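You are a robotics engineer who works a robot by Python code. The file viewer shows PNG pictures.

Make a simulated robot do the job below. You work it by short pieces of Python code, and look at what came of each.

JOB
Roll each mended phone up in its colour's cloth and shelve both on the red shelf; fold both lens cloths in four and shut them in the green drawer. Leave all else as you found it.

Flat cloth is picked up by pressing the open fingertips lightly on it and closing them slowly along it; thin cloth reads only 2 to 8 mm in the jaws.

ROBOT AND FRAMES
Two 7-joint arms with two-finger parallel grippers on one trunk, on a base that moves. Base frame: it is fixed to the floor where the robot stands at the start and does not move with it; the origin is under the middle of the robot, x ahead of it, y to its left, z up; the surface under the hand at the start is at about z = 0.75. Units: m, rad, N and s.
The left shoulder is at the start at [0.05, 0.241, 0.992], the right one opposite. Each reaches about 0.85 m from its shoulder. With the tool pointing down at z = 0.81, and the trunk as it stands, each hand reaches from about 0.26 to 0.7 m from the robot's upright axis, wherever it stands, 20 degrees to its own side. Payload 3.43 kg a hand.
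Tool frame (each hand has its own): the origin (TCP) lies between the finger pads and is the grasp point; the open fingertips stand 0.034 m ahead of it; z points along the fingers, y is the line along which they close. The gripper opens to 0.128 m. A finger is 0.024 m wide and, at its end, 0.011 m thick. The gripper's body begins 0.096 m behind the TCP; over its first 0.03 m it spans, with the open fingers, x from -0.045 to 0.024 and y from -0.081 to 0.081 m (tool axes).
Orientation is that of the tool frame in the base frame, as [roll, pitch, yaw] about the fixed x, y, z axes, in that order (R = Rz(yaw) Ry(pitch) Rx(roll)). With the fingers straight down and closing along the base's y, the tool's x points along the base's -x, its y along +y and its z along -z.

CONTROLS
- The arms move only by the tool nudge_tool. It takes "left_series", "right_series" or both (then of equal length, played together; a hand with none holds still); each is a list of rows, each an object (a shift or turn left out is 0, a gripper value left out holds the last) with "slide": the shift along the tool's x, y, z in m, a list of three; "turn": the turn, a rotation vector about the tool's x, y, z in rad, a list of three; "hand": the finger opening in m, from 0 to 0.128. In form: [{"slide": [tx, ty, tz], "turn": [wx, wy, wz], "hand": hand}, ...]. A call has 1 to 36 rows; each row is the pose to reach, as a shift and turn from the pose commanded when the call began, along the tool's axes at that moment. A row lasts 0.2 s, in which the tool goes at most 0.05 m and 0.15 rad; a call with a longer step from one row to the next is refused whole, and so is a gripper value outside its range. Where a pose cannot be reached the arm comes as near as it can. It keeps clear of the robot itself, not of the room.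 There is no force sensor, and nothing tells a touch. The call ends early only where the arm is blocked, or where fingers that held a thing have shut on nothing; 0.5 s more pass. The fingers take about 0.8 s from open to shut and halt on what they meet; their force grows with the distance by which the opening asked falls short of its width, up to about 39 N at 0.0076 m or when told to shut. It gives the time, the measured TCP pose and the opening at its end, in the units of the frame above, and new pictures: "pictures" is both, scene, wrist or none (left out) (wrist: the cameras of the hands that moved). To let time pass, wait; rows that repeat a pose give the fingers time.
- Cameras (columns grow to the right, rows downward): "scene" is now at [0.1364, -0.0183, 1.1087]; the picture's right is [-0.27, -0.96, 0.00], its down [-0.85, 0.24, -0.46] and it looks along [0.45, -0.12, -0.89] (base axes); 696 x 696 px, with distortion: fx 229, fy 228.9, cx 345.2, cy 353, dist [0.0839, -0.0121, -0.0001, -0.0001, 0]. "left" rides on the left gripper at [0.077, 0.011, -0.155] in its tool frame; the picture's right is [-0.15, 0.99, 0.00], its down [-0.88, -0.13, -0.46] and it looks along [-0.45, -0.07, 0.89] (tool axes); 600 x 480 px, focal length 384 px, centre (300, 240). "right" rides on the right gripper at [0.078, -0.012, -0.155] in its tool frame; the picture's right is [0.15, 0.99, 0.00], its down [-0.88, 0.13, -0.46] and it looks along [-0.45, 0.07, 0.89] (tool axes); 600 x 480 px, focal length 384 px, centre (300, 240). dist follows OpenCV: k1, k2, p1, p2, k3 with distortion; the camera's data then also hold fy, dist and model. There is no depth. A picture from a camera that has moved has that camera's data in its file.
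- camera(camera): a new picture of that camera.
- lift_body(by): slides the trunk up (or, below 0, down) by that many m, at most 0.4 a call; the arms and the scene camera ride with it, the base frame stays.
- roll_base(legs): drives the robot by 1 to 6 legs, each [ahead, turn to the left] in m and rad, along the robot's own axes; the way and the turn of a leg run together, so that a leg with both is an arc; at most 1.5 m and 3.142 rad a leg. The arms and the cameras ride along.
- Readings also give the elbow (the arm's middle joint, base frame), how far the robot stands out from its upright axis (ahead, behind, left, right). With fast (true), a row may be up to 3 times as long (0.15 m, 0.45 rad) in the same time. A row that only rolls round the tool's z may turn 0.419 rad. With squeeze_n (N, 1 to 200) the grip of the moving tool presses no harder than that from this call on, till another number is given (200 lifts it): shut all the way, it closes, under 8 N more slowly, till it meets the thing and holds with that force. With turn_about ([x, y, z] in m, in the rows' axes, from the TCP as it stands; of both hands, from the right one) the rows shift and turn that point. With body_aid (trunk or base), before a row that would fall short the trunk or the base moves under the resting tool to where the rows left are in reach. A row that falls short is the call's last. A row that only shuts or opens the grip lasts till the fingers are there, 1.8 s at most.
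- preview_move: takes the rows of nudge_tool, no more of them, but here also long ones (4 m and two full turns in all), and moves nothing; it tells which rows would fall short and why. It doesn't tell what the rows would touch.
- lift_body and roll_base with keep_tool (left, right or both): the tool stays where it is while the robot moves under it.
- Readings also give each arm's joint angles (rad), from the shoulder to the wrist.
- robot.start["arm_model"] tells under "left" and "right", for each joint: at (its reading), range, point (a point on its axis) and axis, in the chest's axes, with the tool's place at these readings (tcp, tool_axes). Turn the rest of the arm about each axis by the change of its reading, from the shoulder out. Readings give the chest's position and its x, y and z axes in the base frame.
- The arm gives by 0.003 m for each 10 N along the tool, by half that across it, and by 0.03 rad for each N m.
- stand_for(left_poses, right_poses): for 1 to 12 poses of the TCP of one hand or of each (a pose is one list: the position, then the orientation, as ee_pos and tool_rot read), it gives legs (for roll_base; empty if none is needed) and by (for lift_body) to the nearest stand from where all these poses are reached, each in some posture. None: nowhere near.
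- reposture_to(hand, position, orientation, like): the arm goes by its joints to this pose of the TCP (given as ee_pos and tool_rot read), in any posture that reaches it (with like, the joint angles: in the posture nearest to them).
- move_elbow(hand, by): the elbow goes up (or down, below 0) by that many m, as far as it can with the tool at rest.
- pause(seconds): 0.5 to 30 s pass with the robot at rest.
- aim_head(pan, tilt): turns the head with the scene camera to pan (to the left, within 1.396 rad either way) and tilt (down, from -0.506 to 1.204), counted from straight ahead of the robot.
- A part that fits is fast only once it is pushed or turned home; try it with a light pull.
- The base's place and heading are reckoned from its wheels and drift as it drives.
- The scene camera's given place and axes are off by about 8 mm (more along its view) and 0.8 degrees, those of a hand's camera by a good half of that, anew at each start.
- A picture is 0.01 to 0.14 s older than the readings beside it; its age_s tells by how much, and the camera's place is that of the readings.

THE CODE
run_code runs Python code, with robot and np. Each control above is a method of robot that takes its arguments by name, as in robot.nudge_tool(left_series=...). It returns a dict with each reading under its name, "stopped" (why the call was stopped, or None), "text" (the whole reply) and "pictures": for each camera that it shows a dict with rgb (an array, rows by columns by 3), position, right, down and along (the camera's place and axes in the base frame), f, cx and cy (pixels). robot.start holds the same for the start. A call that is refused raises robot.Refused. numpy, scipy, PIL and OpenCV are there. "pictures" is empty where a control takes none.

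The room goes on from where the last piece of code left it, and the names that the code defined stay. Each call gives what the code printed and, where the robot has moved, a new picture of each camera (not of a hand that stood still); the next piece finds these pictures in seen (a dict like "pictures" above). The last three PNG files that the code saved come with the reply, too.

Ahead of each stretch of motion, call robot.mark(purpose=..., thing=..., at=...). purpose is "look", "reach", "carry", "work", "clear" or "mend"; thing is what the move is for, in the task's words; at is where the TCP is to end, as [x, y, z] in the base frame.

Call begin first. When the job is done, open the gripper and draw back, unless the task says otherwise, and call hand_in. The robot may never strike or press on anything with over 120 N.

Request:
begin()

```text
The code runs in /workdir/runs/start0.
time: 0.0
left_ee_pos: [0.5882, 0.1677, 0.8781]
left_tool_rot: [3.142, 0.0, -3.14]
left_grip_width: 0.1279
left_joint angles: [1.848, 0.347, -1.688, 0.983, 1.799, -1.698, 0.635]
left_elbow: [0.337, 0.328, 1.072]
right_ee_pos: [0.5368, -0.2689, 0.8847]
right_tool_rot: [3.142, 0.0, -3.14]
right_grip_width: 0.1279
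right_joint angles: [1.946, 0.7, -1.766, 1.333, -1.306, 1.688, -2.522]
right_elbow: [0.284, -0.426, 1.08]
trunk travel left (down, up): [-0.164, 0.237]
robot x, y, heading: [0.0005, 0.0008, -0.0]
stands out: [0.64, 0.28, 0.39, 0.49]
chest position: [0.0, 0.0, 0.9924]
chest axes: [[1.0, 0.0, 0.0], [0.0, 1.0, 0.0], [0.0, 0.0, 1.0]]
head pan, tilt: [-0.269, 1.087]
at 0 s; pictures: scene, right, left
```

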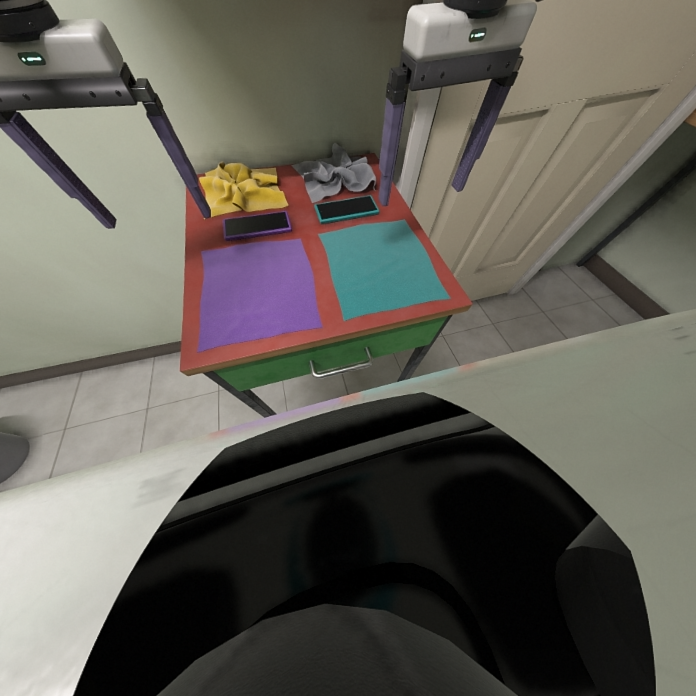

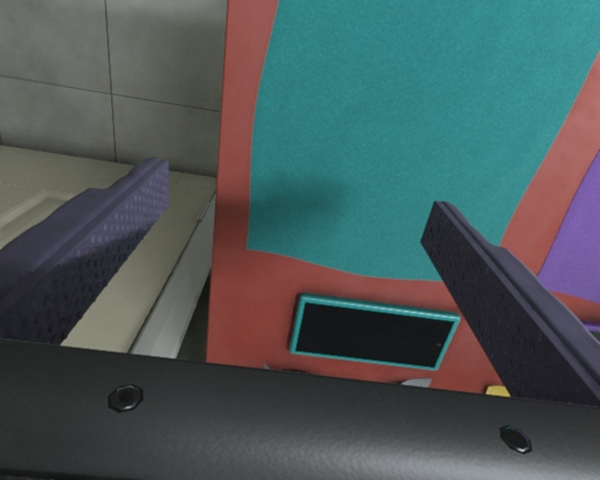

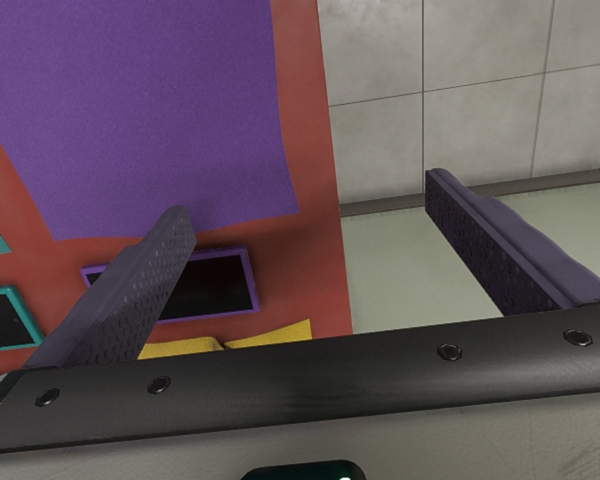

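```python
import numpy as np, cv2
from PIL import Image
s=robot.start
for k,v in s.items():
    if k=='pictures':
        for c,p in v.items():
            print(c,{kk:(vv if kk!='rgb' else vv.shape) for kk,vv in p.items()})
    elif k!='text': print(k,v)
print([m for m in dir(robot) if not m.startswith('_')])
im=s['pictures']['scene']['rgb']
Image.fromarray(im[120:440,160:500]).resize((1360,1280),Image.LANCZOS).save('a.png')
```

```text
stopped None
time 0.0
left_ee_pos [0.5882, 0.1677, 0.8781]
left_tool_rot [3.142, 0.0, -3.14]
left_grip_width 0.1279
left_joint angles [1.848, 0.347, -1.688, 0.983, 1.799, -1.698, 0.635]
left_elbow [0.337, 0.328, 1.072]
right_ee_pos [0.5368, -0.2689, 0.8847]
right_tool_rot [3.142, 0.0, -3.14]
right_grip_width 0.1279
right_joint angles [1.946, 0.7, -1.766, 1.333, -1.306, 1.688, -2.522]
right_elbow [0.284, -0.426, 1.08]
trunk travel left (down, up) [-0.164, 0.237]
robot x, y, heading [0.0005, 0.0008, -0.0]
stands out [0.64, 0.28, 0.39, 0.49]
chest position [0.0, 0.0, 0.9924]
chest axes [[1.0, 0.0, 0.0], [0.0, 1.0, 0.0], [0.0, 0.0, 1.0]]
head pan, tilt [-0.269, 1.087]
scene {'position': array([ 0.1364, -0.0183,  1.1087]), 'right': array([-0.2656, -0.9641,  0.    ]), 'down': array([-0.8539,  0.2352, -0.4644]), 'along': array([ 0.4477, -0.1233, -0.8856]), 'f': 229.0, 'cx': 345.2, 'cy': 353.0, 'fy': 228.9, 'dist': array([ 0.0839, -0.0121, -0.0001, -0.0001,  0.    ]), 'model': 'radial', 'age_s': 0.088, 'rgb': (696, 696, 3)}
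right {'position': array([ 0.4589, -0.2808,  1.0406]), 'right': array([-1.490e-01,  9.889e-01,  5.000e-04]), 'down': array([0.8805, 0.1324, 0.4551]), 'along': array([ 0.45  ,  0.0682, -0.8904]), 'f': 384.4, 'cx': 300.0, 'cy': 240.0, 'age_s': 0.107, 'rgb': (480, 600, 3)}
left {'position': array([0.5112, 0.1789, 1.034 ]), 'right': array([1.433e-01, 9.897e-01, 5.000e-04]), 'down': array([ 0.8811, -0.1278,  0.4553]), 'along': array([ 0.4507, -0.0649, -0.8903]), 'f': 384.4, 'cx': 300.0, 'cy': 240.0, 'age_s': 0.105, 'rgb': (480, 600, 3)}
arm_model {'left': {'at': [1.84813, 0.3475, -1.68808, 0.98279, 1.79961, -1.69768, 0.636], 'range': [[-1.15192, 2.96706], [-0.40143, 2.56563], [-2.56563, 2.56563], [0.03491, 2.51327], [-2.86234, 2.86234], [-2.00713, 2.00713], [-3.00197, 3.00197]], 'point': [[0.05, 0.1768, 0.0], [0.05, 0.2412, 0.0], [0.1341, 0.2728, 0.0239], [0.3375, 0.328, 0.0794], [0.4253, 0.2876, 0.096], [0.5882, 0.1677, 0.1217], [0.5882, 0.1677, 0.0667]], 'axis': [[0.0, -1.0, 0.0], [-0.2738, 0.0, 0.9618], [-0.9043, -0.3405, -0.2574], [0.2335, 0.1101, -0.9661], [-0.7989, 0.5881, -0.1261], [-0.5928, -0.8054, -0.0002], [0.0003, -0.0004, 1.0]], 'slides': [False, False, False, False, False, False, False], 'tcp': [0.5882, 0.1678, -0.1143], 'tool_axes': [[-1.0, -0.0016, 0.0003], [-0.0016, 1.0, 0.0004], [-0.0003, 0.0004, -1.0]]}, 'right': {'at': [1.94691, 0.7004, -1.76575, 1.33256, -1.30481, 1.68808, -2.52287], 'range': [[-1.15192, 2.96706], [-0.40143, 2.56563], [-2.56563, 2.56563], [0.03491, 2.51327], [-2.86234, 2.86234], [-2.00713, 2.00713], [-3.00197, 3.00197]], 'point': [[0.05, -0.1767, 0.0], [0.05, -0.2411, 0.0], [0.1161, -0.3011, 0.0261], [0.2836, -0.426, 0.0881], [0.372, -0.3867, 0.1045], [0.5369, -0.269, 0.1283], [0.5369, -0.269, 0.0733]], 'axis': [[0.0, -1.0, 0.0], [0.3672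, 0.0, -0.9301], [0.7111, -0.6446, 0.2808], [-0.2441, 0.1481, 0.9584], [0.8085, 0.5768, 0.1168], [-0.5808, 0.814, 0.0006], [-0.0006, 0.0003, -1.0]], 'slides': [False, False, False, False, False, False, False], 'tcp': [0.5368, -0.2689, -0.1077], 'tool_axes': [[-1.0, -0.001, 0.0006], [-0.001, 1.0, 0.0003], [-0.0006, 0.0003, -1.0]]}}
['Refused', 'start']
at 0 s; pictures: a.png
```

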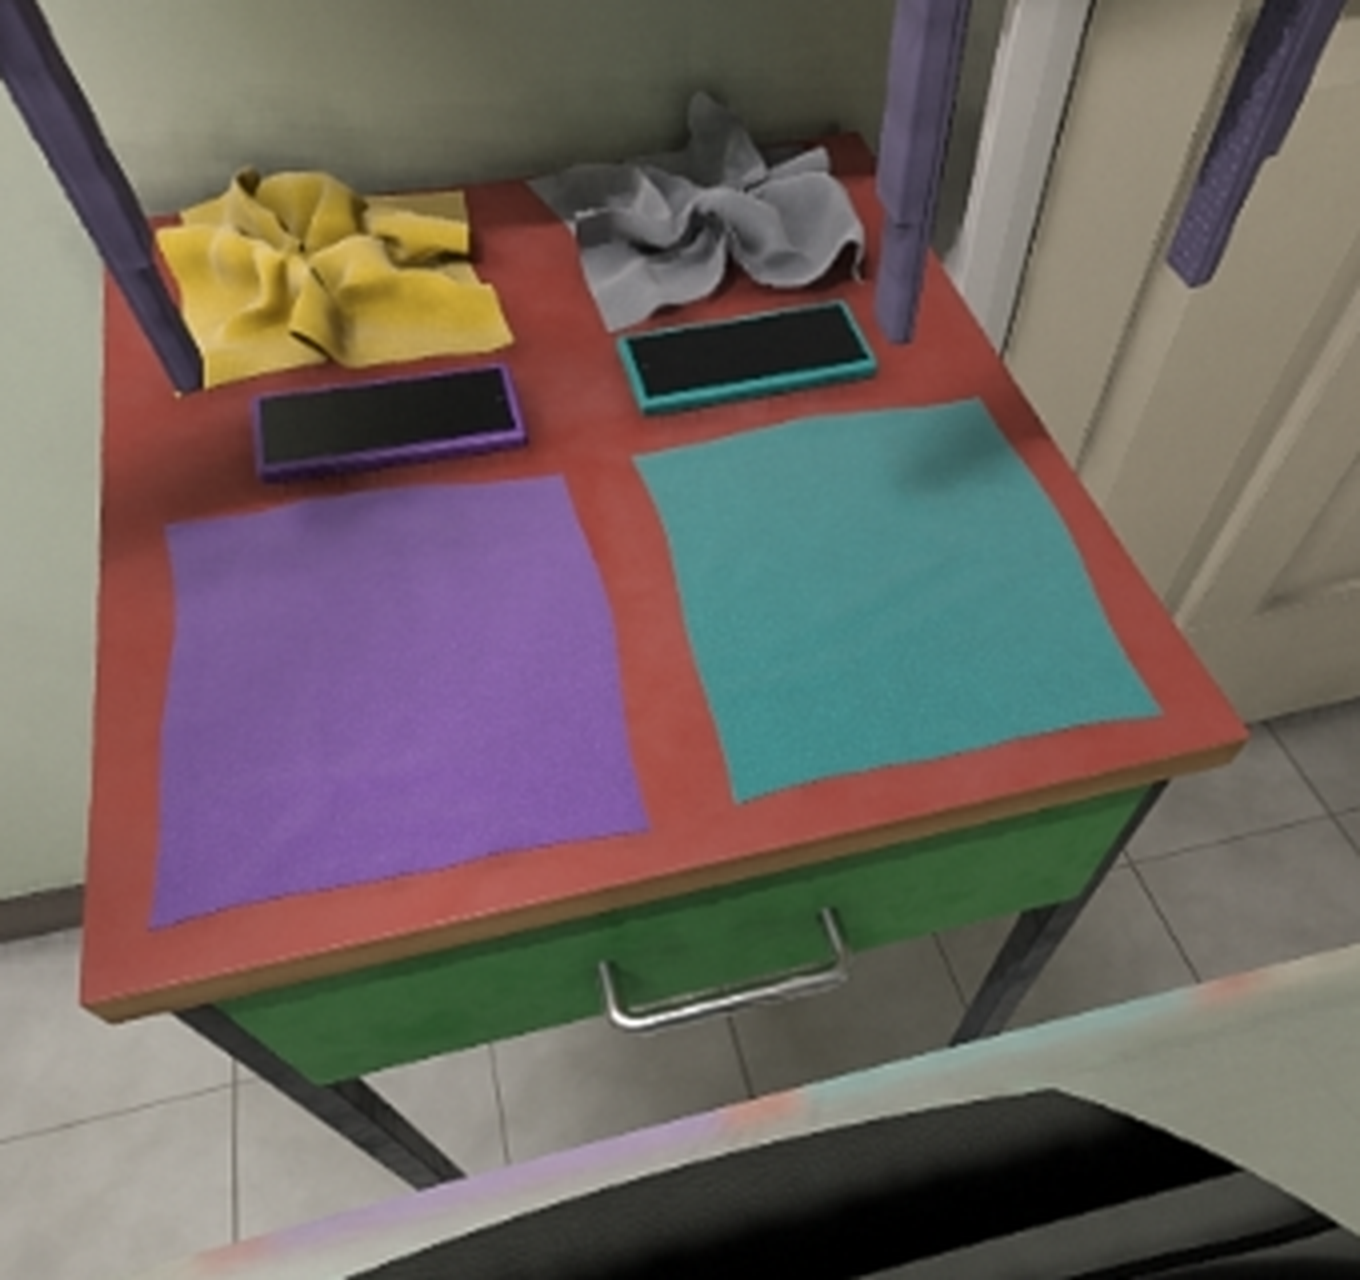

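```python
S0=robot.start['pictures']
robot.mark(purpose="look",thing="red shelf",at=[0.5882,0.1677,0.8781])
r=robot.aim_head(pan=0.9,tilt=0.3)
print(r['text'])
SL=r['pictures']['scene']
```

```text
time: 1.8
left_ee_pos: [0.5882, 0.1677, 0.8781]
left_tool_rot: [3.142, 0.0, -3.14]
left_grip_width: 0.1279
left_joint angles: [1.848, 0.347, -1.688, 0.983, 1.799, -1.698, 0.635]
left_elbow: [0.337, 0.328, 1.072]
right_ee_pos: [0.5368, -0.2689, 0.8847]
right_tool_rot: [3.142, 0.0, -3.14]
right_grip_width: 0.1279
right_joint angles: [1.946, 0.7, -1.766, 1.333, -1.306, 1.688, -2.524]
right_elbow: [0.284, -0.426, 1.08]
trunk travel left (down, up): [-0.164, 0.237]
robot x, y, heading: [0.0005, 0.0008, -0.0]
stands out: [0.64, 0.28, 0.39, 0.49]
chest position: [0.0, 0.0, 0.9924]
chest axes: [[1.0, 0.0, 0.0], [0.0, 1.0, 0.0], [0.0, 0.0, 1.0]]
head pan, tilt: [0.901, 0.3]
at 2 s; pictures: scene
```

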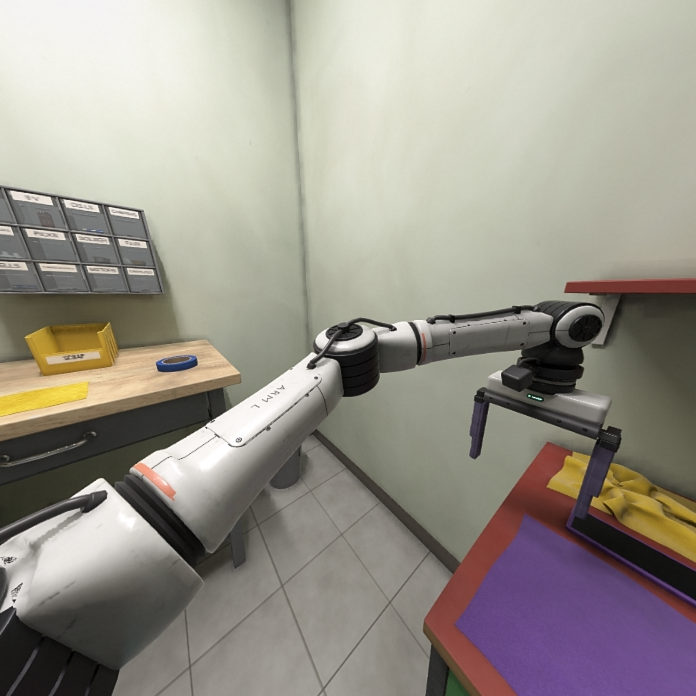

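```python
r=robot.aim_head(pan=-0.1,tilt=0.45)
S1=r['pictures']['scene']
print({k:v for k,v in S1.items() if k!='rgb'})
print({k:v for k,v in SL.items() if k!='rgb'})
Image.fromarray(S1['rgb'][150:620,130:600]).resize((1410,1410),Image.LANCZOS).save('a.png')
```

```text
{'position': array([ 0.1708, -0.0101,  1.1647]), 'right': array([-0.1  , -0.995,  0.   ]), 'down': array([-0.4342,  0.0436, -0.8997]), 'along': array([ 0.8952, -0.0899, -0.4364]), 'f': 229.0, 'cx': 345.2, 'cy': 353.0, 'fy': 228.9, 'dist': array([ 0.0839, -0.0121, -0.0001, -0.0001,  0.    ]), 'model': 'radial', 'age_s': 0.076}
{'position': array([0.1342, 0.081 , 1.1803]), 'right': array([ 0.7838, -0.621 ,  0.    ]), 'down': array([-0.1834, -0.2314, -0.9554]), 'along': array([ 0.5933,  0.7489, -0.2952]), 'f': 229.0, 'cx': 345.2, 'cy': 353.0, 'fy': 228.9, 'dist': array([ 0.0839, -0.0121, -0.0001, -0.0001,  0.    ]), 'model': 'radial', 'age_s': 0.104}
at 3 s; pictures: scene, a.png
```

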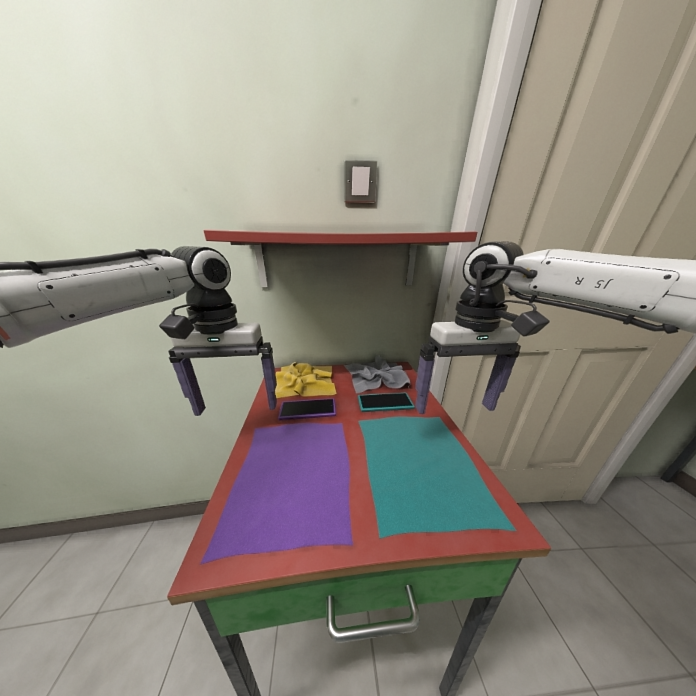

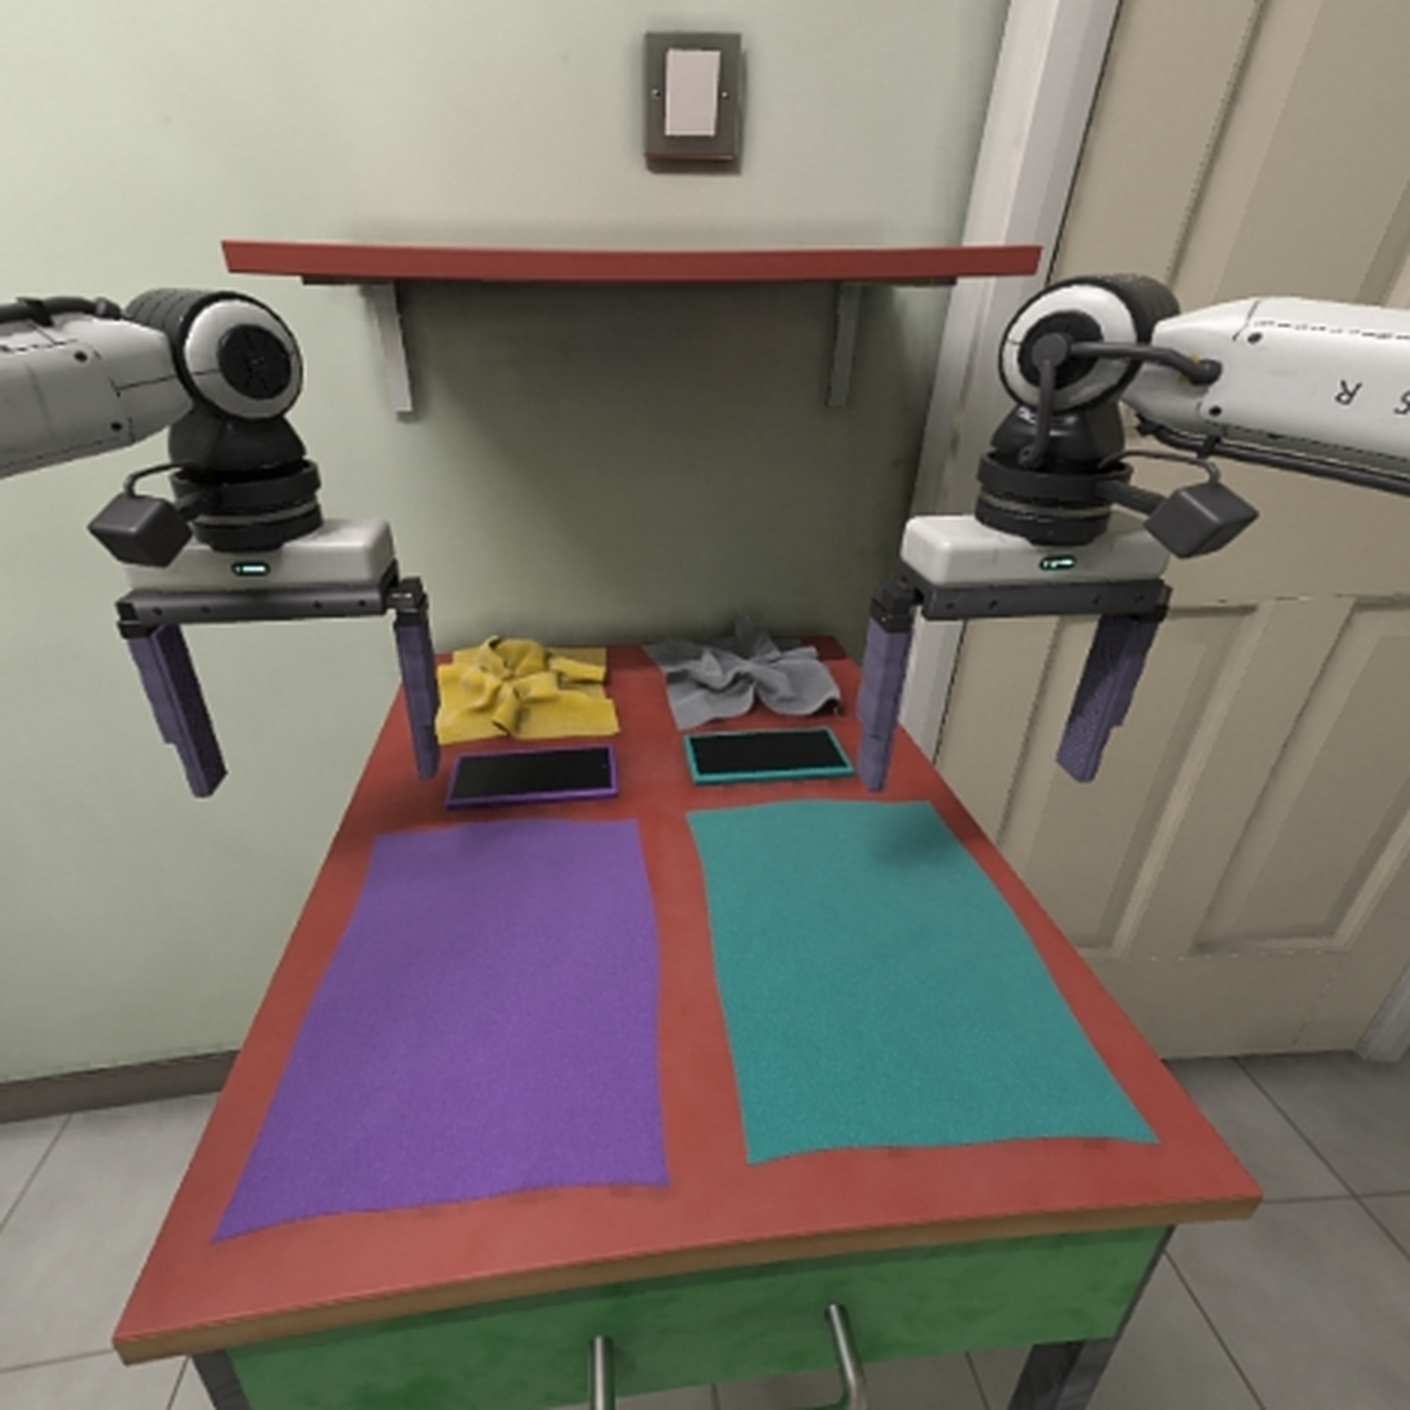

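```python
from scipy.spatial.transform import Rotation as Rot
from PIL import ImageDraw
def camR(c): 
    R=np.array([c['right'],c['down'],c['along']],float)
    U,_,Vt=np.linalg.svd(R); return U@Vt
def proj(c,P):
    P=np.asarray(P,float); q=(P-c['position'])@camR(c).T
    x=q[...,0]/q[...,2]; y=q[...,1]/q[...,2]
    if 'dist' in c:
        k1,k2,p1,p2,k3=c['dist']; r2=x*x+y*y; g=1+k1*r2+k2*r2**2+k3*r2**3
        x,y=x*g+2*p1*x*y+p2*(r2+2*x*x), y*g+p1*(r2+2*y*y)+2*p2*x*y
    return np.stack([c['f']*x+c['cx'],c.get('fy',c['f'])*y+c['cy']],-1)
def ray(c,u,v):
    xd=(u-c['cx'])/c['f']; yd=(v-c['cy'])/c.get('fy',c['f']); x,y=xd,yd
    if 'dist' in c:
        k1,k2,p1,p2,k3=c['dist']
        for i in range(50):
            r2=x*x+y*y; g=1+k1*r2+k2*r2**2+k3*r2**3
            x=(xd-(2*p1*x*y+p2*(r2+2*x*x)))/g; y=(yd-(p1*(r2+2*y*y)+2*p2*x*y))/g
    d=camR(c).T@np.array([x,y,1.]); return d/np.linalg.norm(d)
def onz(c,u,v,z=0.75):
    d=ray(c,u,v); return c['position']+d*(z-c['position'][2])/d[2]
def onx(c,u,v,x):
    d=ray(c,u,v); return c['position']+d*(x-c['position'][0])/d[0]
def tri(*obs):
    A=np.zeros((3,3));b=np.zeros(3);L=[]
    for c,u,v in obs:
        d=ray(c,u,v);M=np.eye(3)-np.outer(d,d);A+=M;b+=M@c['position'];L.append((M,c['position']))
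    p=np.linalg.solve(A,b); return p.round(4),[round(float(np.linalg.norm(M@(p-o))),4) for M,o in L]
def top(c,z=0.75,xr=(0.25,0.95),yr=(-0.35,0.25),res=0.0005,grid=0.05,name=None):
    xs=np.arange(xr[1],xr[0],-res); ys=np.arange(yr[1],yr[0],-res)
    Y,X=np.meshgrid(ys,xs); P=np.stack([X,Y,np.full_like(X,z)],-1)
    uv=proj(c,P).astype(np.float32)
    q=(P-c['position'])@camR(c).T
    bad=(q[...,2]<0.02)|((q[...,0]**2+q[...,1]**2)>4.5*q[...,2]**2)
    uv[bad]=-10
    im=cv2.remap(np.ascontiguousarray(c['rgb']),uv[...,0],uv[...,1],cv2.INTER_CUBIC)
    if name:
        I=Image.fromarray(im); D=ImageDraw.Draw(I,'RGBA')
        for x in np.arange(np.ceil(xr[0]/grid)*grid,xr[1],grid):
            r=(xr[1]-x)/res; D.line([(0,r),(I.width,r)],fill=(255,255,255,70)); D.text((2,r+1),'%.2f'%x,fill=(255,255,0,255))
        for y in np.arange(np.ceil(yr[0]/grid)*grid,yr[1],grid):
            r=(yr[1]-y)/res; D.line([(r,0),(r,I.height)],fill=(255,255,255,70)); D.text((r+2,2),'%.2f'%y,fill=(255,255,0,255))
        I.save(name)
    return im
def crop(c,box,k,name):
    u0,v0,u1,v1=box
    Image.fromarray(c['rgb'][v0:v1,u0:u1]).resize(((u1-u0)*k,(v1-v0)*k),Image.BICUBIC).save(name)
top(S1,name='a.png',res=0.0006);top(S0['scene'],name='b.png',res=0.0006)
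a=top(S0['left'],name='c.png',res=0.0006,xr=(0.4,0.8));b=top(S0['right'],name='d.png',res=0.0006,xr=(0.4,0.8))
Image.fromarray(np.vstack([np.array(Image.open('c.png')),np.array(Image.open('d.png'))])).save('c.png')
import os; os.remove('d.png')
```

```text
at 3 s; pictures: a.png, b.png, c.png
```

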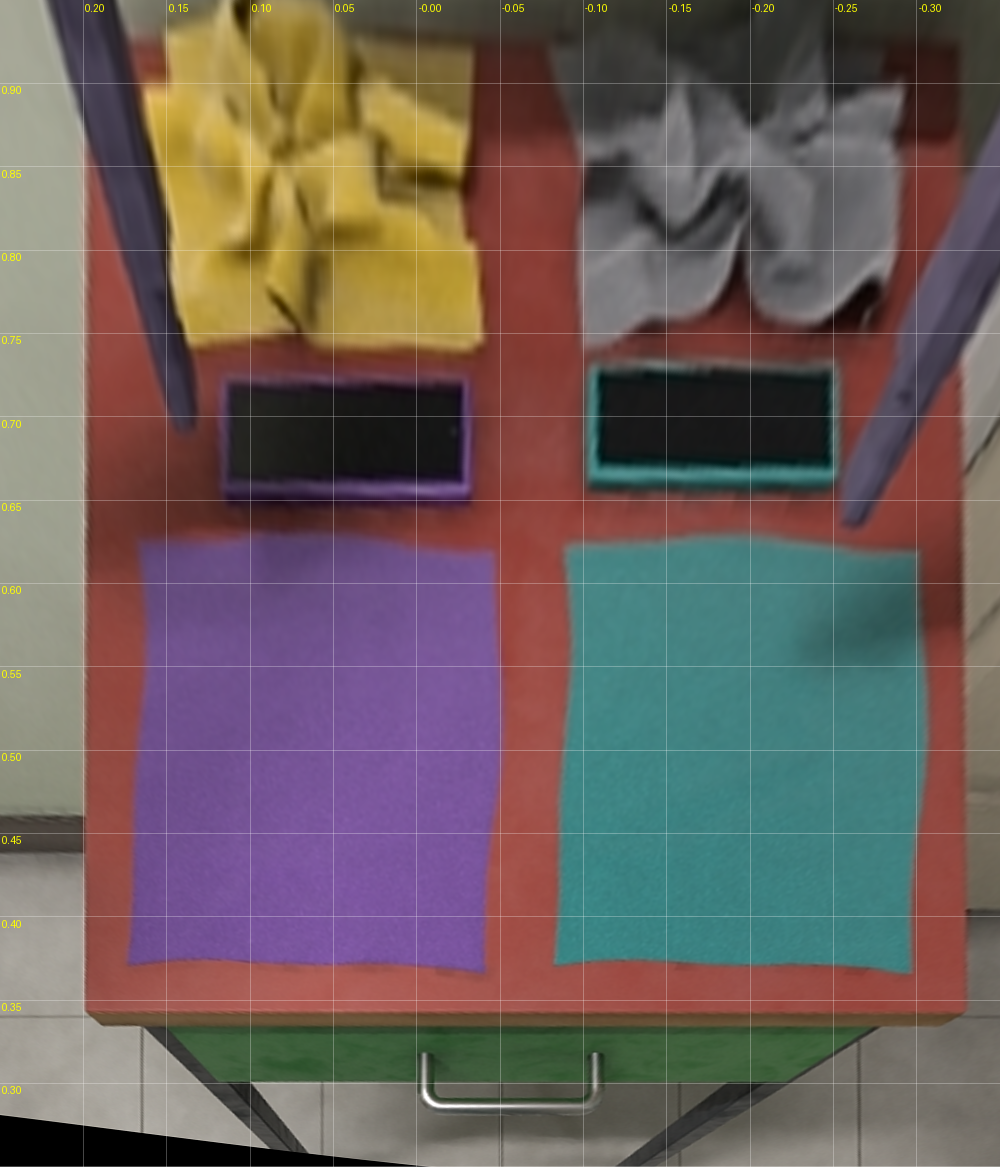

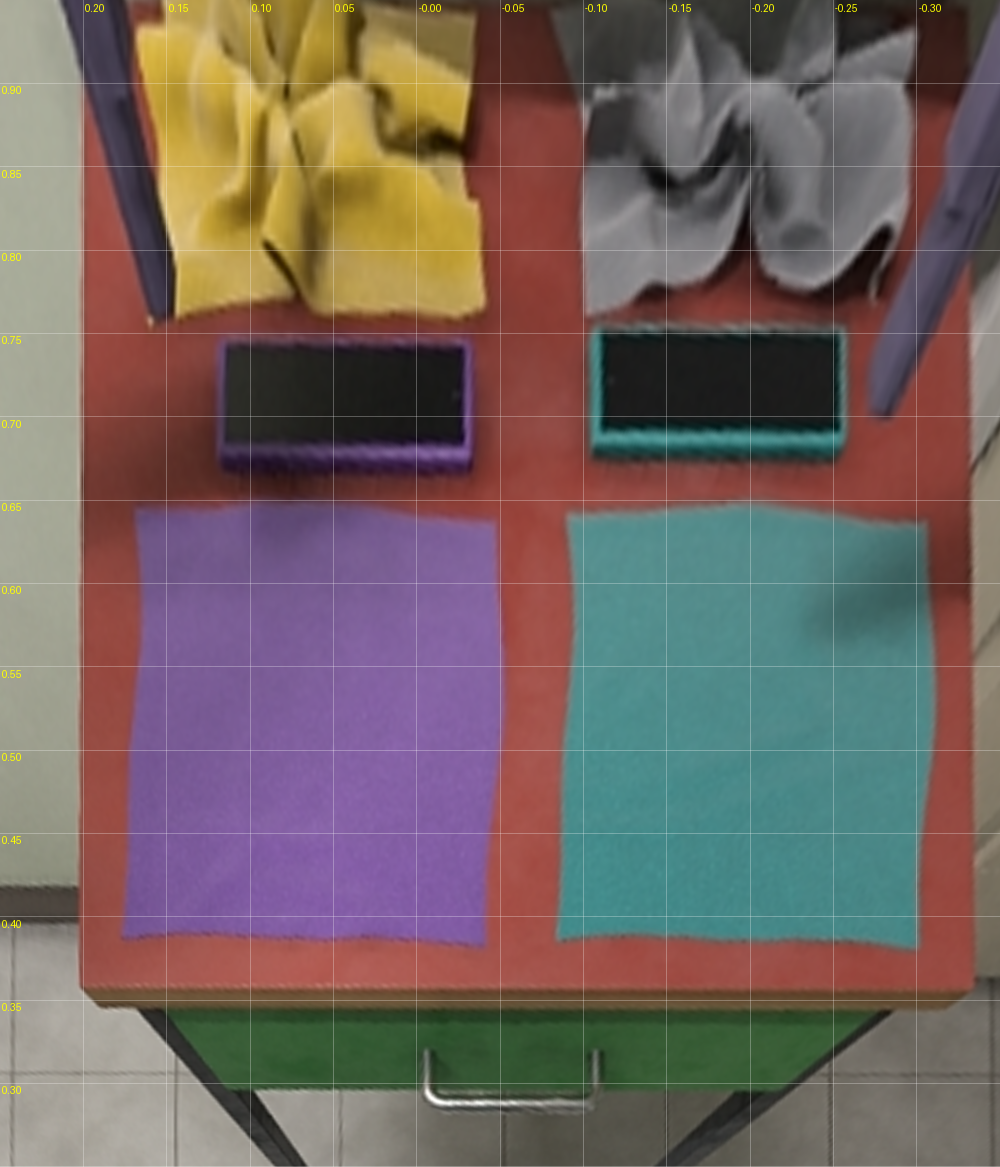

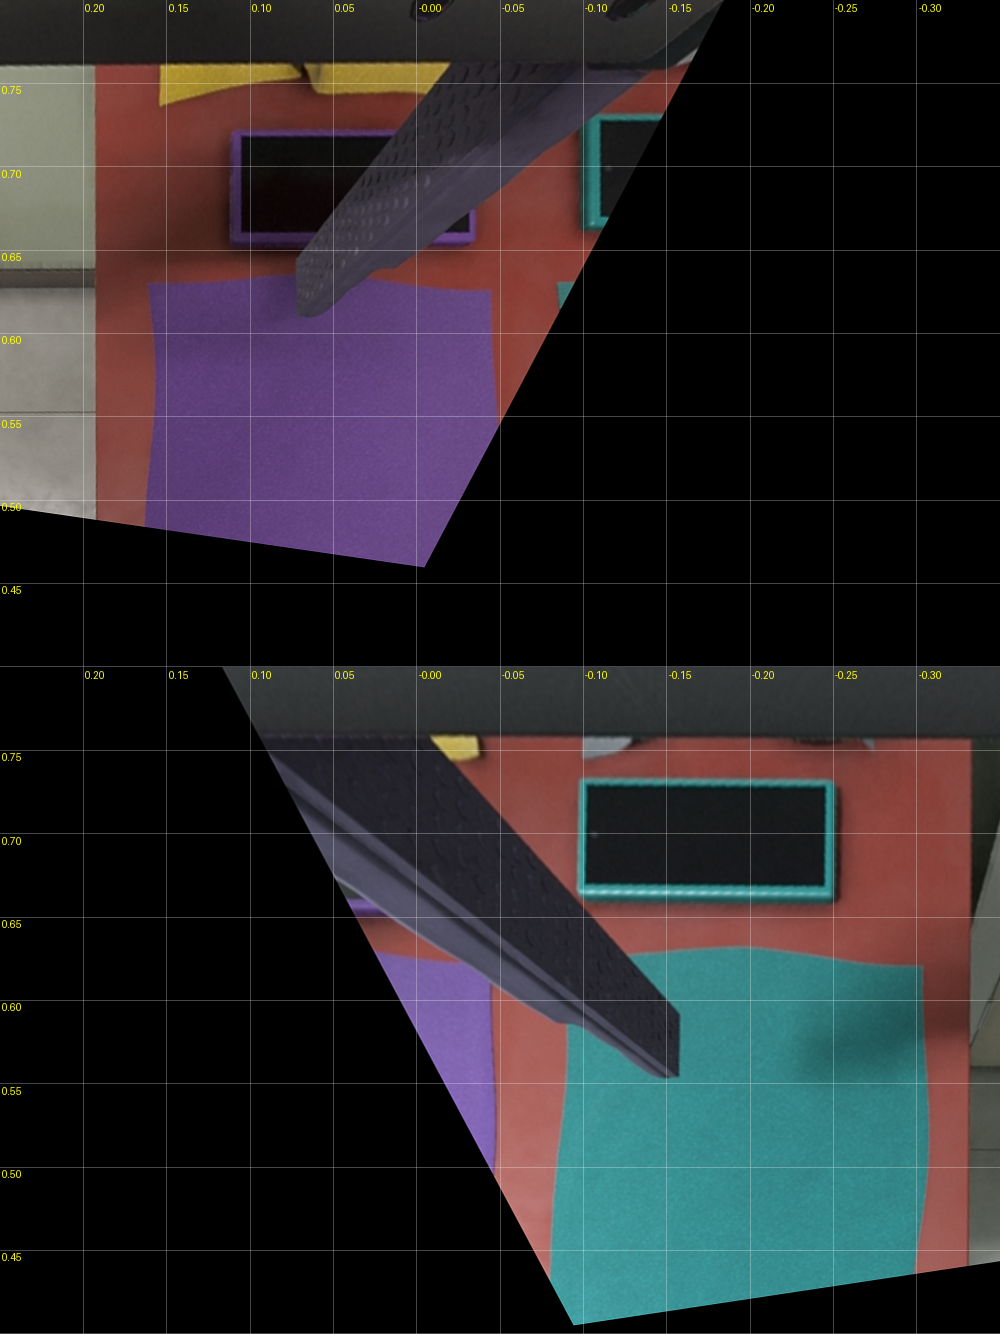

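```python
def cropg(c,box,k,name=None,step=10,marks=None):
    u0,v0,u1,v1=box
    I=Image.fromarray(c['rgb'][v0:v1,u0:u1]).resize(((u1-u0)*k,(v1-v0)*k),Image.BICUBIC); D=ImageDraw.Draw(I,'RGBA')
    for u in range(-(-u0//step)*step,u1,step):
        X=(u-u0+0.5)*k; D.line([(X,0),(X,I.height)],fill=(255,255,255,45)); D.text((X+1,1),str(u),fill=(255,255,0,255))
    for v in range(-(-v0//step)*step,v1,step):
        Y=(v-v0+0.5)*k; D.line([(0,Y),(I.width,Y)],fill=(255,255,255,45)); D.text((1,Y+1),str(v),fill=(255,255,0,255))
    if marks is not None:
        for u,v in marks:
            X=(u-u0+0.5)*k;Y=(v-v0+0.5)*k; D.ellipse([X-3,Y-3,X+3,Y+3],outline=(0,255,0,255))
    if name: I.save(name)
    return I
def tips(pos,R,w):
    return [pos+R@np.array([sx*0.012,sy*w/2,0.034]) for sy in(-1,1) for sx in (-1,1)]
RD=Rot.from_euler('xyz',[np.pi,0,np.pi]).as_matrix()
TL=tips(np.array(robot.start['left_ee_pos']),RD,0.128);TR=tips(np.array(robot.start['right_ee_pos']),RD,0.128)
cropg(S1,(180,215,510,430),4,'a.png',marks=proj(S1,np.array(TL+TR)))
cropg(SL,(410,265,696,640),4,'b.png',marks=proj(SL,np.array(TL)))
cropg(S0['scene'],(90,130,490,400),4,'c.png',marks=proj(S0['scene'],np.array(TL+TR)))
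```

```text
at 3 s; pictures: a.png, b.png, c.png
```

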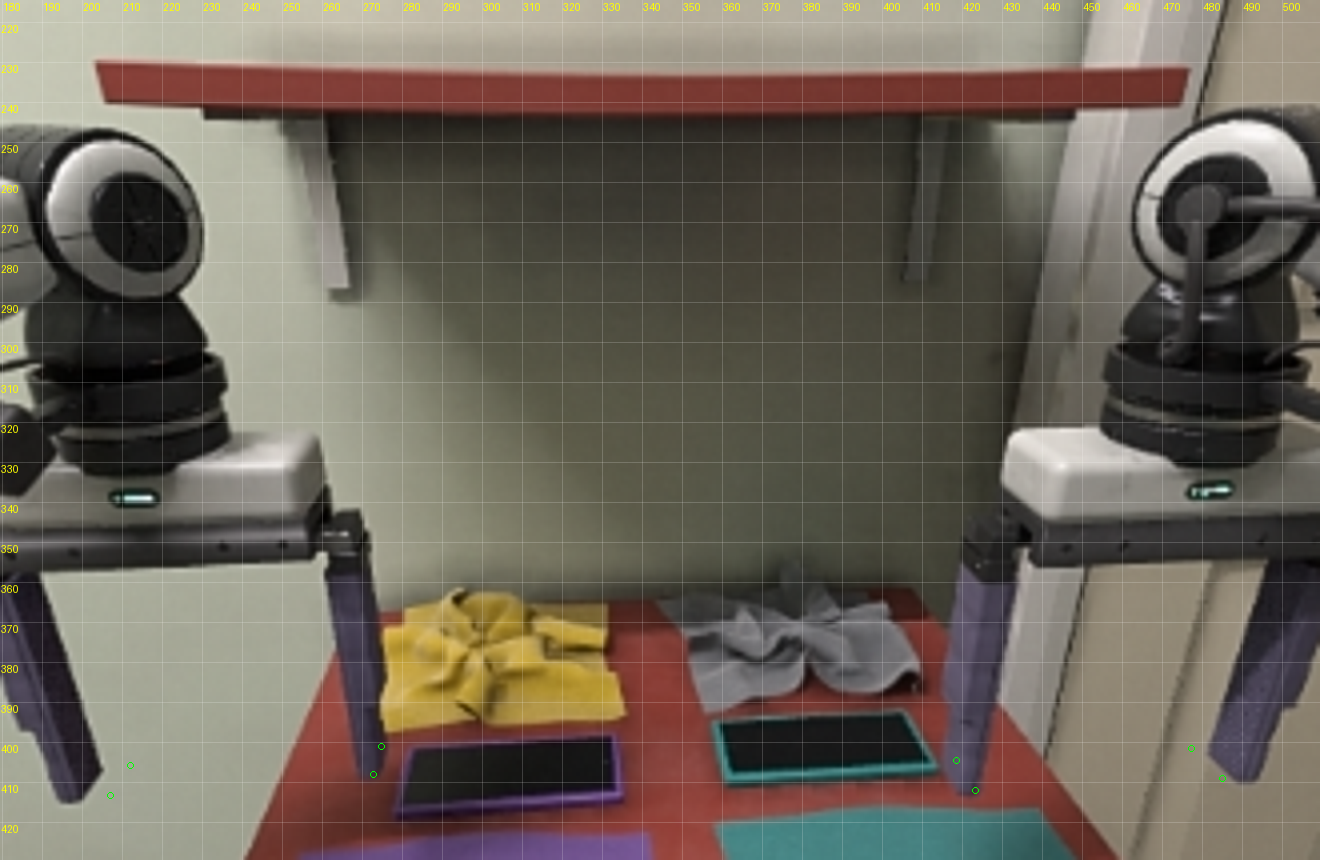

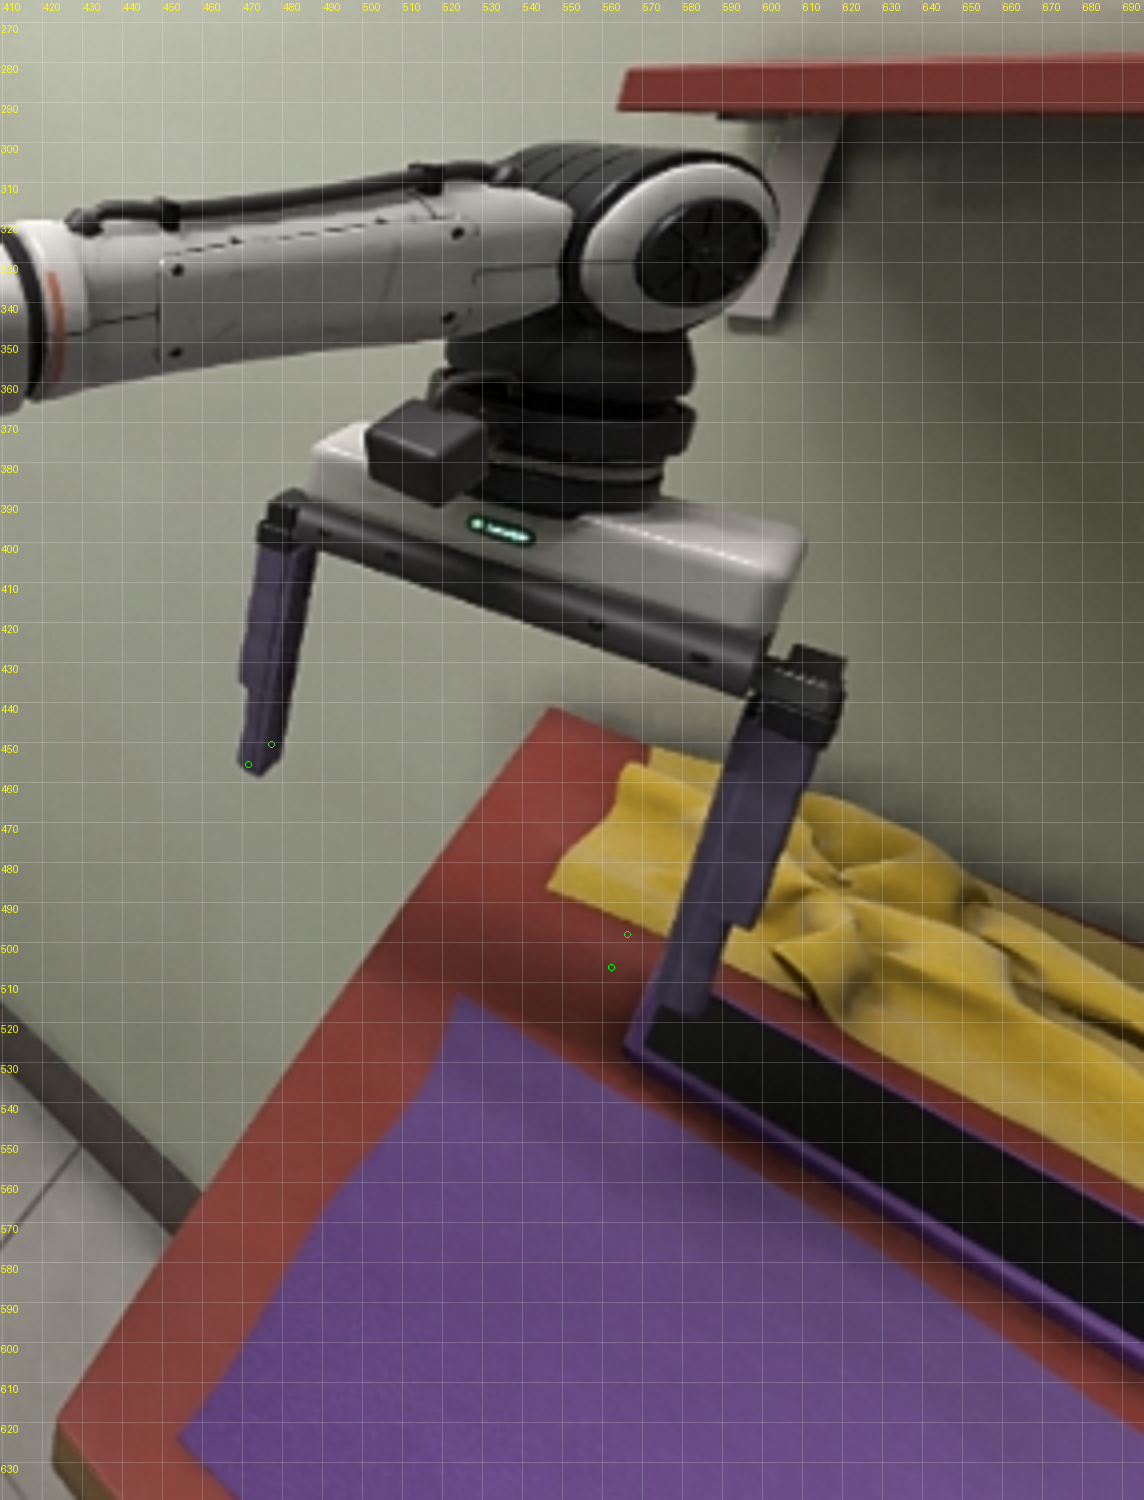

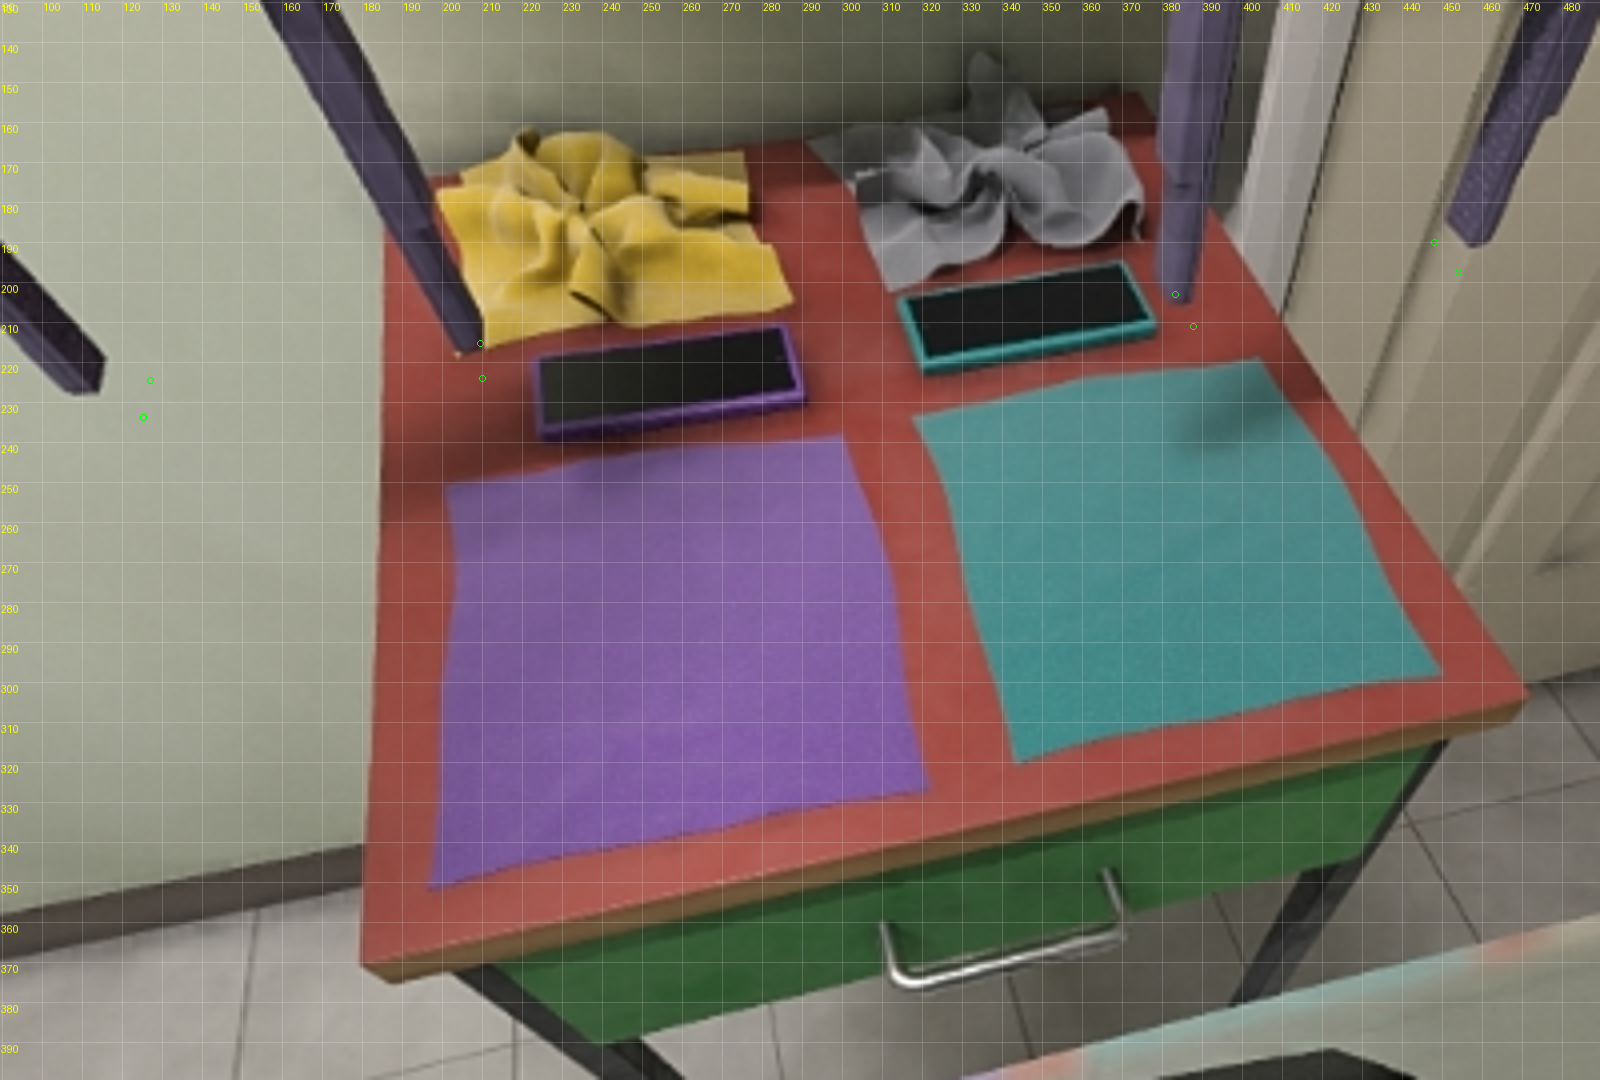

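```python
from scipy.optimize import least_squares
def rp(c,col,row,x1=0.95,y1=0.25,res=0.0006): return proj(c,np.array([x1-row*res,y1-col*res,0.75]))
A=S1;B=S0['scene'];CL=S0['left'];CR=S0['right']
obs=[]
for n,(a,b) in dict(pfl=((139,541),(135,508)),pfr=((494,551),(495,521)),pnl=((128,964),(122,937)),pnr=((486,973),(486,947)),tfl=((565,545),(566,513)),tfr=((919,551),(926,522)),tnl=((555,964),(557,940)),tnr=((911,973),(919,949)),Tnl=((85,1010),(80,987)),Tnr=((967,1011),(974,988)),ynr=((484,349),(486,313))).items():
    obs+= [(n,'scene',A,rp(A,*a)),(n,'scene',B,rp(B,*b))]
obs+=[('ynl','scene',B,rp(B,148,326))]
for n,a in dict(pfl=(148,284),pfr=(491,291),tfl=(557,282),ynl=(160,106)).items(): obs.append((n,'left',CL,rp(CL,*a,x1=0.8)))
for n,a in dict(tfr=(923,299),pfr=(492,295),ynr=(480,90)).items(): obs.append((n,'right',CR,rp(CR,*a,x1=0.8)))
for n,a in dict(pfl=(458,993),pnl=(177,1438),Tnl=(56,1418),ynl=(547,886)).items(): obs.append((n,'scene',SL,np.array([410+a[0]/4-.5,265+a[1]/4-.5])))
def tp(pos,sx,sy): return np.array(pos)+np.array([sx*0.0115,sy*0.064,-0.034])
pl=robot.start['left_ee_pos'];pr=robot.start['right_ee_pos']
known=[(tp(pl,-1,1),'scene',A,(199.5,415)),(tp(pl,1,1),'scene',A,(205,407)),(tp(pl,-1,-1),'scene',A,(270,409.5)),(tp(pr,-1,1),'scene',A,(424.5,413.3)),(tp(pr,-1,-1),'scene',A,(488.3,410.3)),(tp(pr,1,-1),'scene',A,(481.8,403.3)),
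(tp(pl,-1,1),'scene',B,(114,227.5)),(tp(pl,1,1),'scene',B,(115.8,219)),(tp(pl,-1,-1),'scene',B,(204.5,217.8)),(tp(pr,-1,1),'scene',B,(387,205.3)),(tp(pr,-1,-1),'scene',B,(457,191.3)),(tp(pr,1,-1),'scene',B,(451.3,184)),
(tp(pl,-1,1),'scene',SL,(474.3,458.5)),(tp(pl,1,1),'scene',SL,(479.5,452.5)),(tp(pl,-1,-1),'scene',SL,(574.8,515.8))]
def corr(c,e):
    R=camR(c); R2=Rot.from_rotvec(e[:3]).as_matrix()@R
    d=dict(c); d['right'],d['down'],d['along']=R2; d['position']=c['position']+R.T@e[3:6]; return d
names=sorted({o[0] for o in obs}); ci={'scene':0,'left':1,'right':2}
p0={o[0]:onz(o[2],*o[3])[:2] for o in obs}
def f(x):
    E=x[:18].reshape(3,6); z=x[18]; P=x[19:].reshape(-1,2); r=[]
    for n,k,c,uv in obs: r+=list((proj(corr(c,E[ci[k]]),np.r_[P[names.index(n)],z+(0 if n[0]=='T' else 0.001)])-uv)/0.6)
    for p,k,c,uv in known: r+=list((proj(corr(c,E[ci[k]]),p)-uv)/1.0)
    r+=list(E[0]/np.array([.012]*3+[.008,.008,.015]))
    for i in (1,2): r+=list(E[i]/np.array([.006]*3+[.004,.004,.007]))
    return np.array(r)
x0=np.r_[np.zeros(18),0.75,np.array([p0[n] for n in names]).ravel()]
sol=least_squares(f,x0); x=sol.x
np.set_printoptions(precision=4,suppress=True,linewidth=160)
print(x[:18].reshape(3,6),x[18]); print(dict(zip(names,x[19:].reshape(-1,2).round(4).tolist()))); print(np.round(sol.fun,1))
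print(np.sqrt(np.diag(np.linalg.inv(sol.jac.T@sol.jac)))[:19])
ERR={k:x[:18].reshape(3,6)[i] for k,i in ci.items()}
cropg(CL,(120,150,480,280),4,'a.png',marks=proj(CL,np.array(TL)))
cropg(CR,(120,140,480,270),4,'b.png',marks=proj(CR,np.array(TR)))
```

```text
[[-0.0066  0.0016  0.0009  0.0036  0.0042  0.0162]
 [ 0.0016  0.0012 -0.002  -0.0004  0.0024 -0.0034]
 [ 0.0017  0.0028  0.0024  0.0004  0.0045  0.0139]] 0.746504140193165
{'Tnl': [0.3559, 0.191], 'Tnr': [0.3562, -0.3298], 'pfl': [0.6335, 0.1598], 'pfr': [0.6287, -0.0507], 'pnl': [0.3828, 0.1653], 'pnr': [0.378, -0.0456], 'tfl': [0.6339, -0.0915], 'tfr': [0.6275, -0.3019], 'tnl': [0.3832, -0.0864], 'tnr': [0.3783, -0.2965], 'ynl': [0.7428, 0.1524], 'ynr': [0.7487, -0.0436]}
[-0.   0.3 -0.3  0.8  0.3 -0.1  0.3 -0.5 -0.1 -0.   0.5  0.8 -0.3 -0.2  0.5  0.3 -0.7 -0.7 -0.2 -0.6  0.5  0.8  0.5  0.1 -0.1  0.2  0.  -0.4 -0.   0.2 -0.
 -0.3 -0.1  0.1 -0.5 -0.4 -0.4  0.4  0.5 -0.4 -0.3  0.2 -0.6  0.8  0.1 -0.4 -0.1  0.2  0.2  0.1 -0.3 -0.3  0.2 -0.   0.2  0.4  0.1 -0.3 -0.4  0.1  0.1 -0.2
  0.3 -0.4  0.3  0.2 -0.   0.5  0.9 -0.2  0.9  0.2 -1.2 -0.   0.2  0.5  0.5  0.4 -0.7 -0.   0.4 -0.1  0.6 -0.6 -1.3 -0.1  0.8 -0.5 -0.5 -0.3 -0.7 -0.1  1.2
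  0.8  1.4  1.7 -2.4 -2.  -0.6  0.1  0.1  0.4  0.5  1.1  0.3  0.2 -0.3 -0.1  0.6 -0.5  0.3  0.5  0.4  0.1  1.1  2. ]
[0.0016 0.0014 0.0007 0.0008 0.0009 0.0005 0.0053 0.0051 0.0037 0.002  0.0022 0.0022 0.005  0.0053 0.0042 0.0024 0.0021 0.0024 0.002 ]
at 3 s; pictures: a.png, b.png
```

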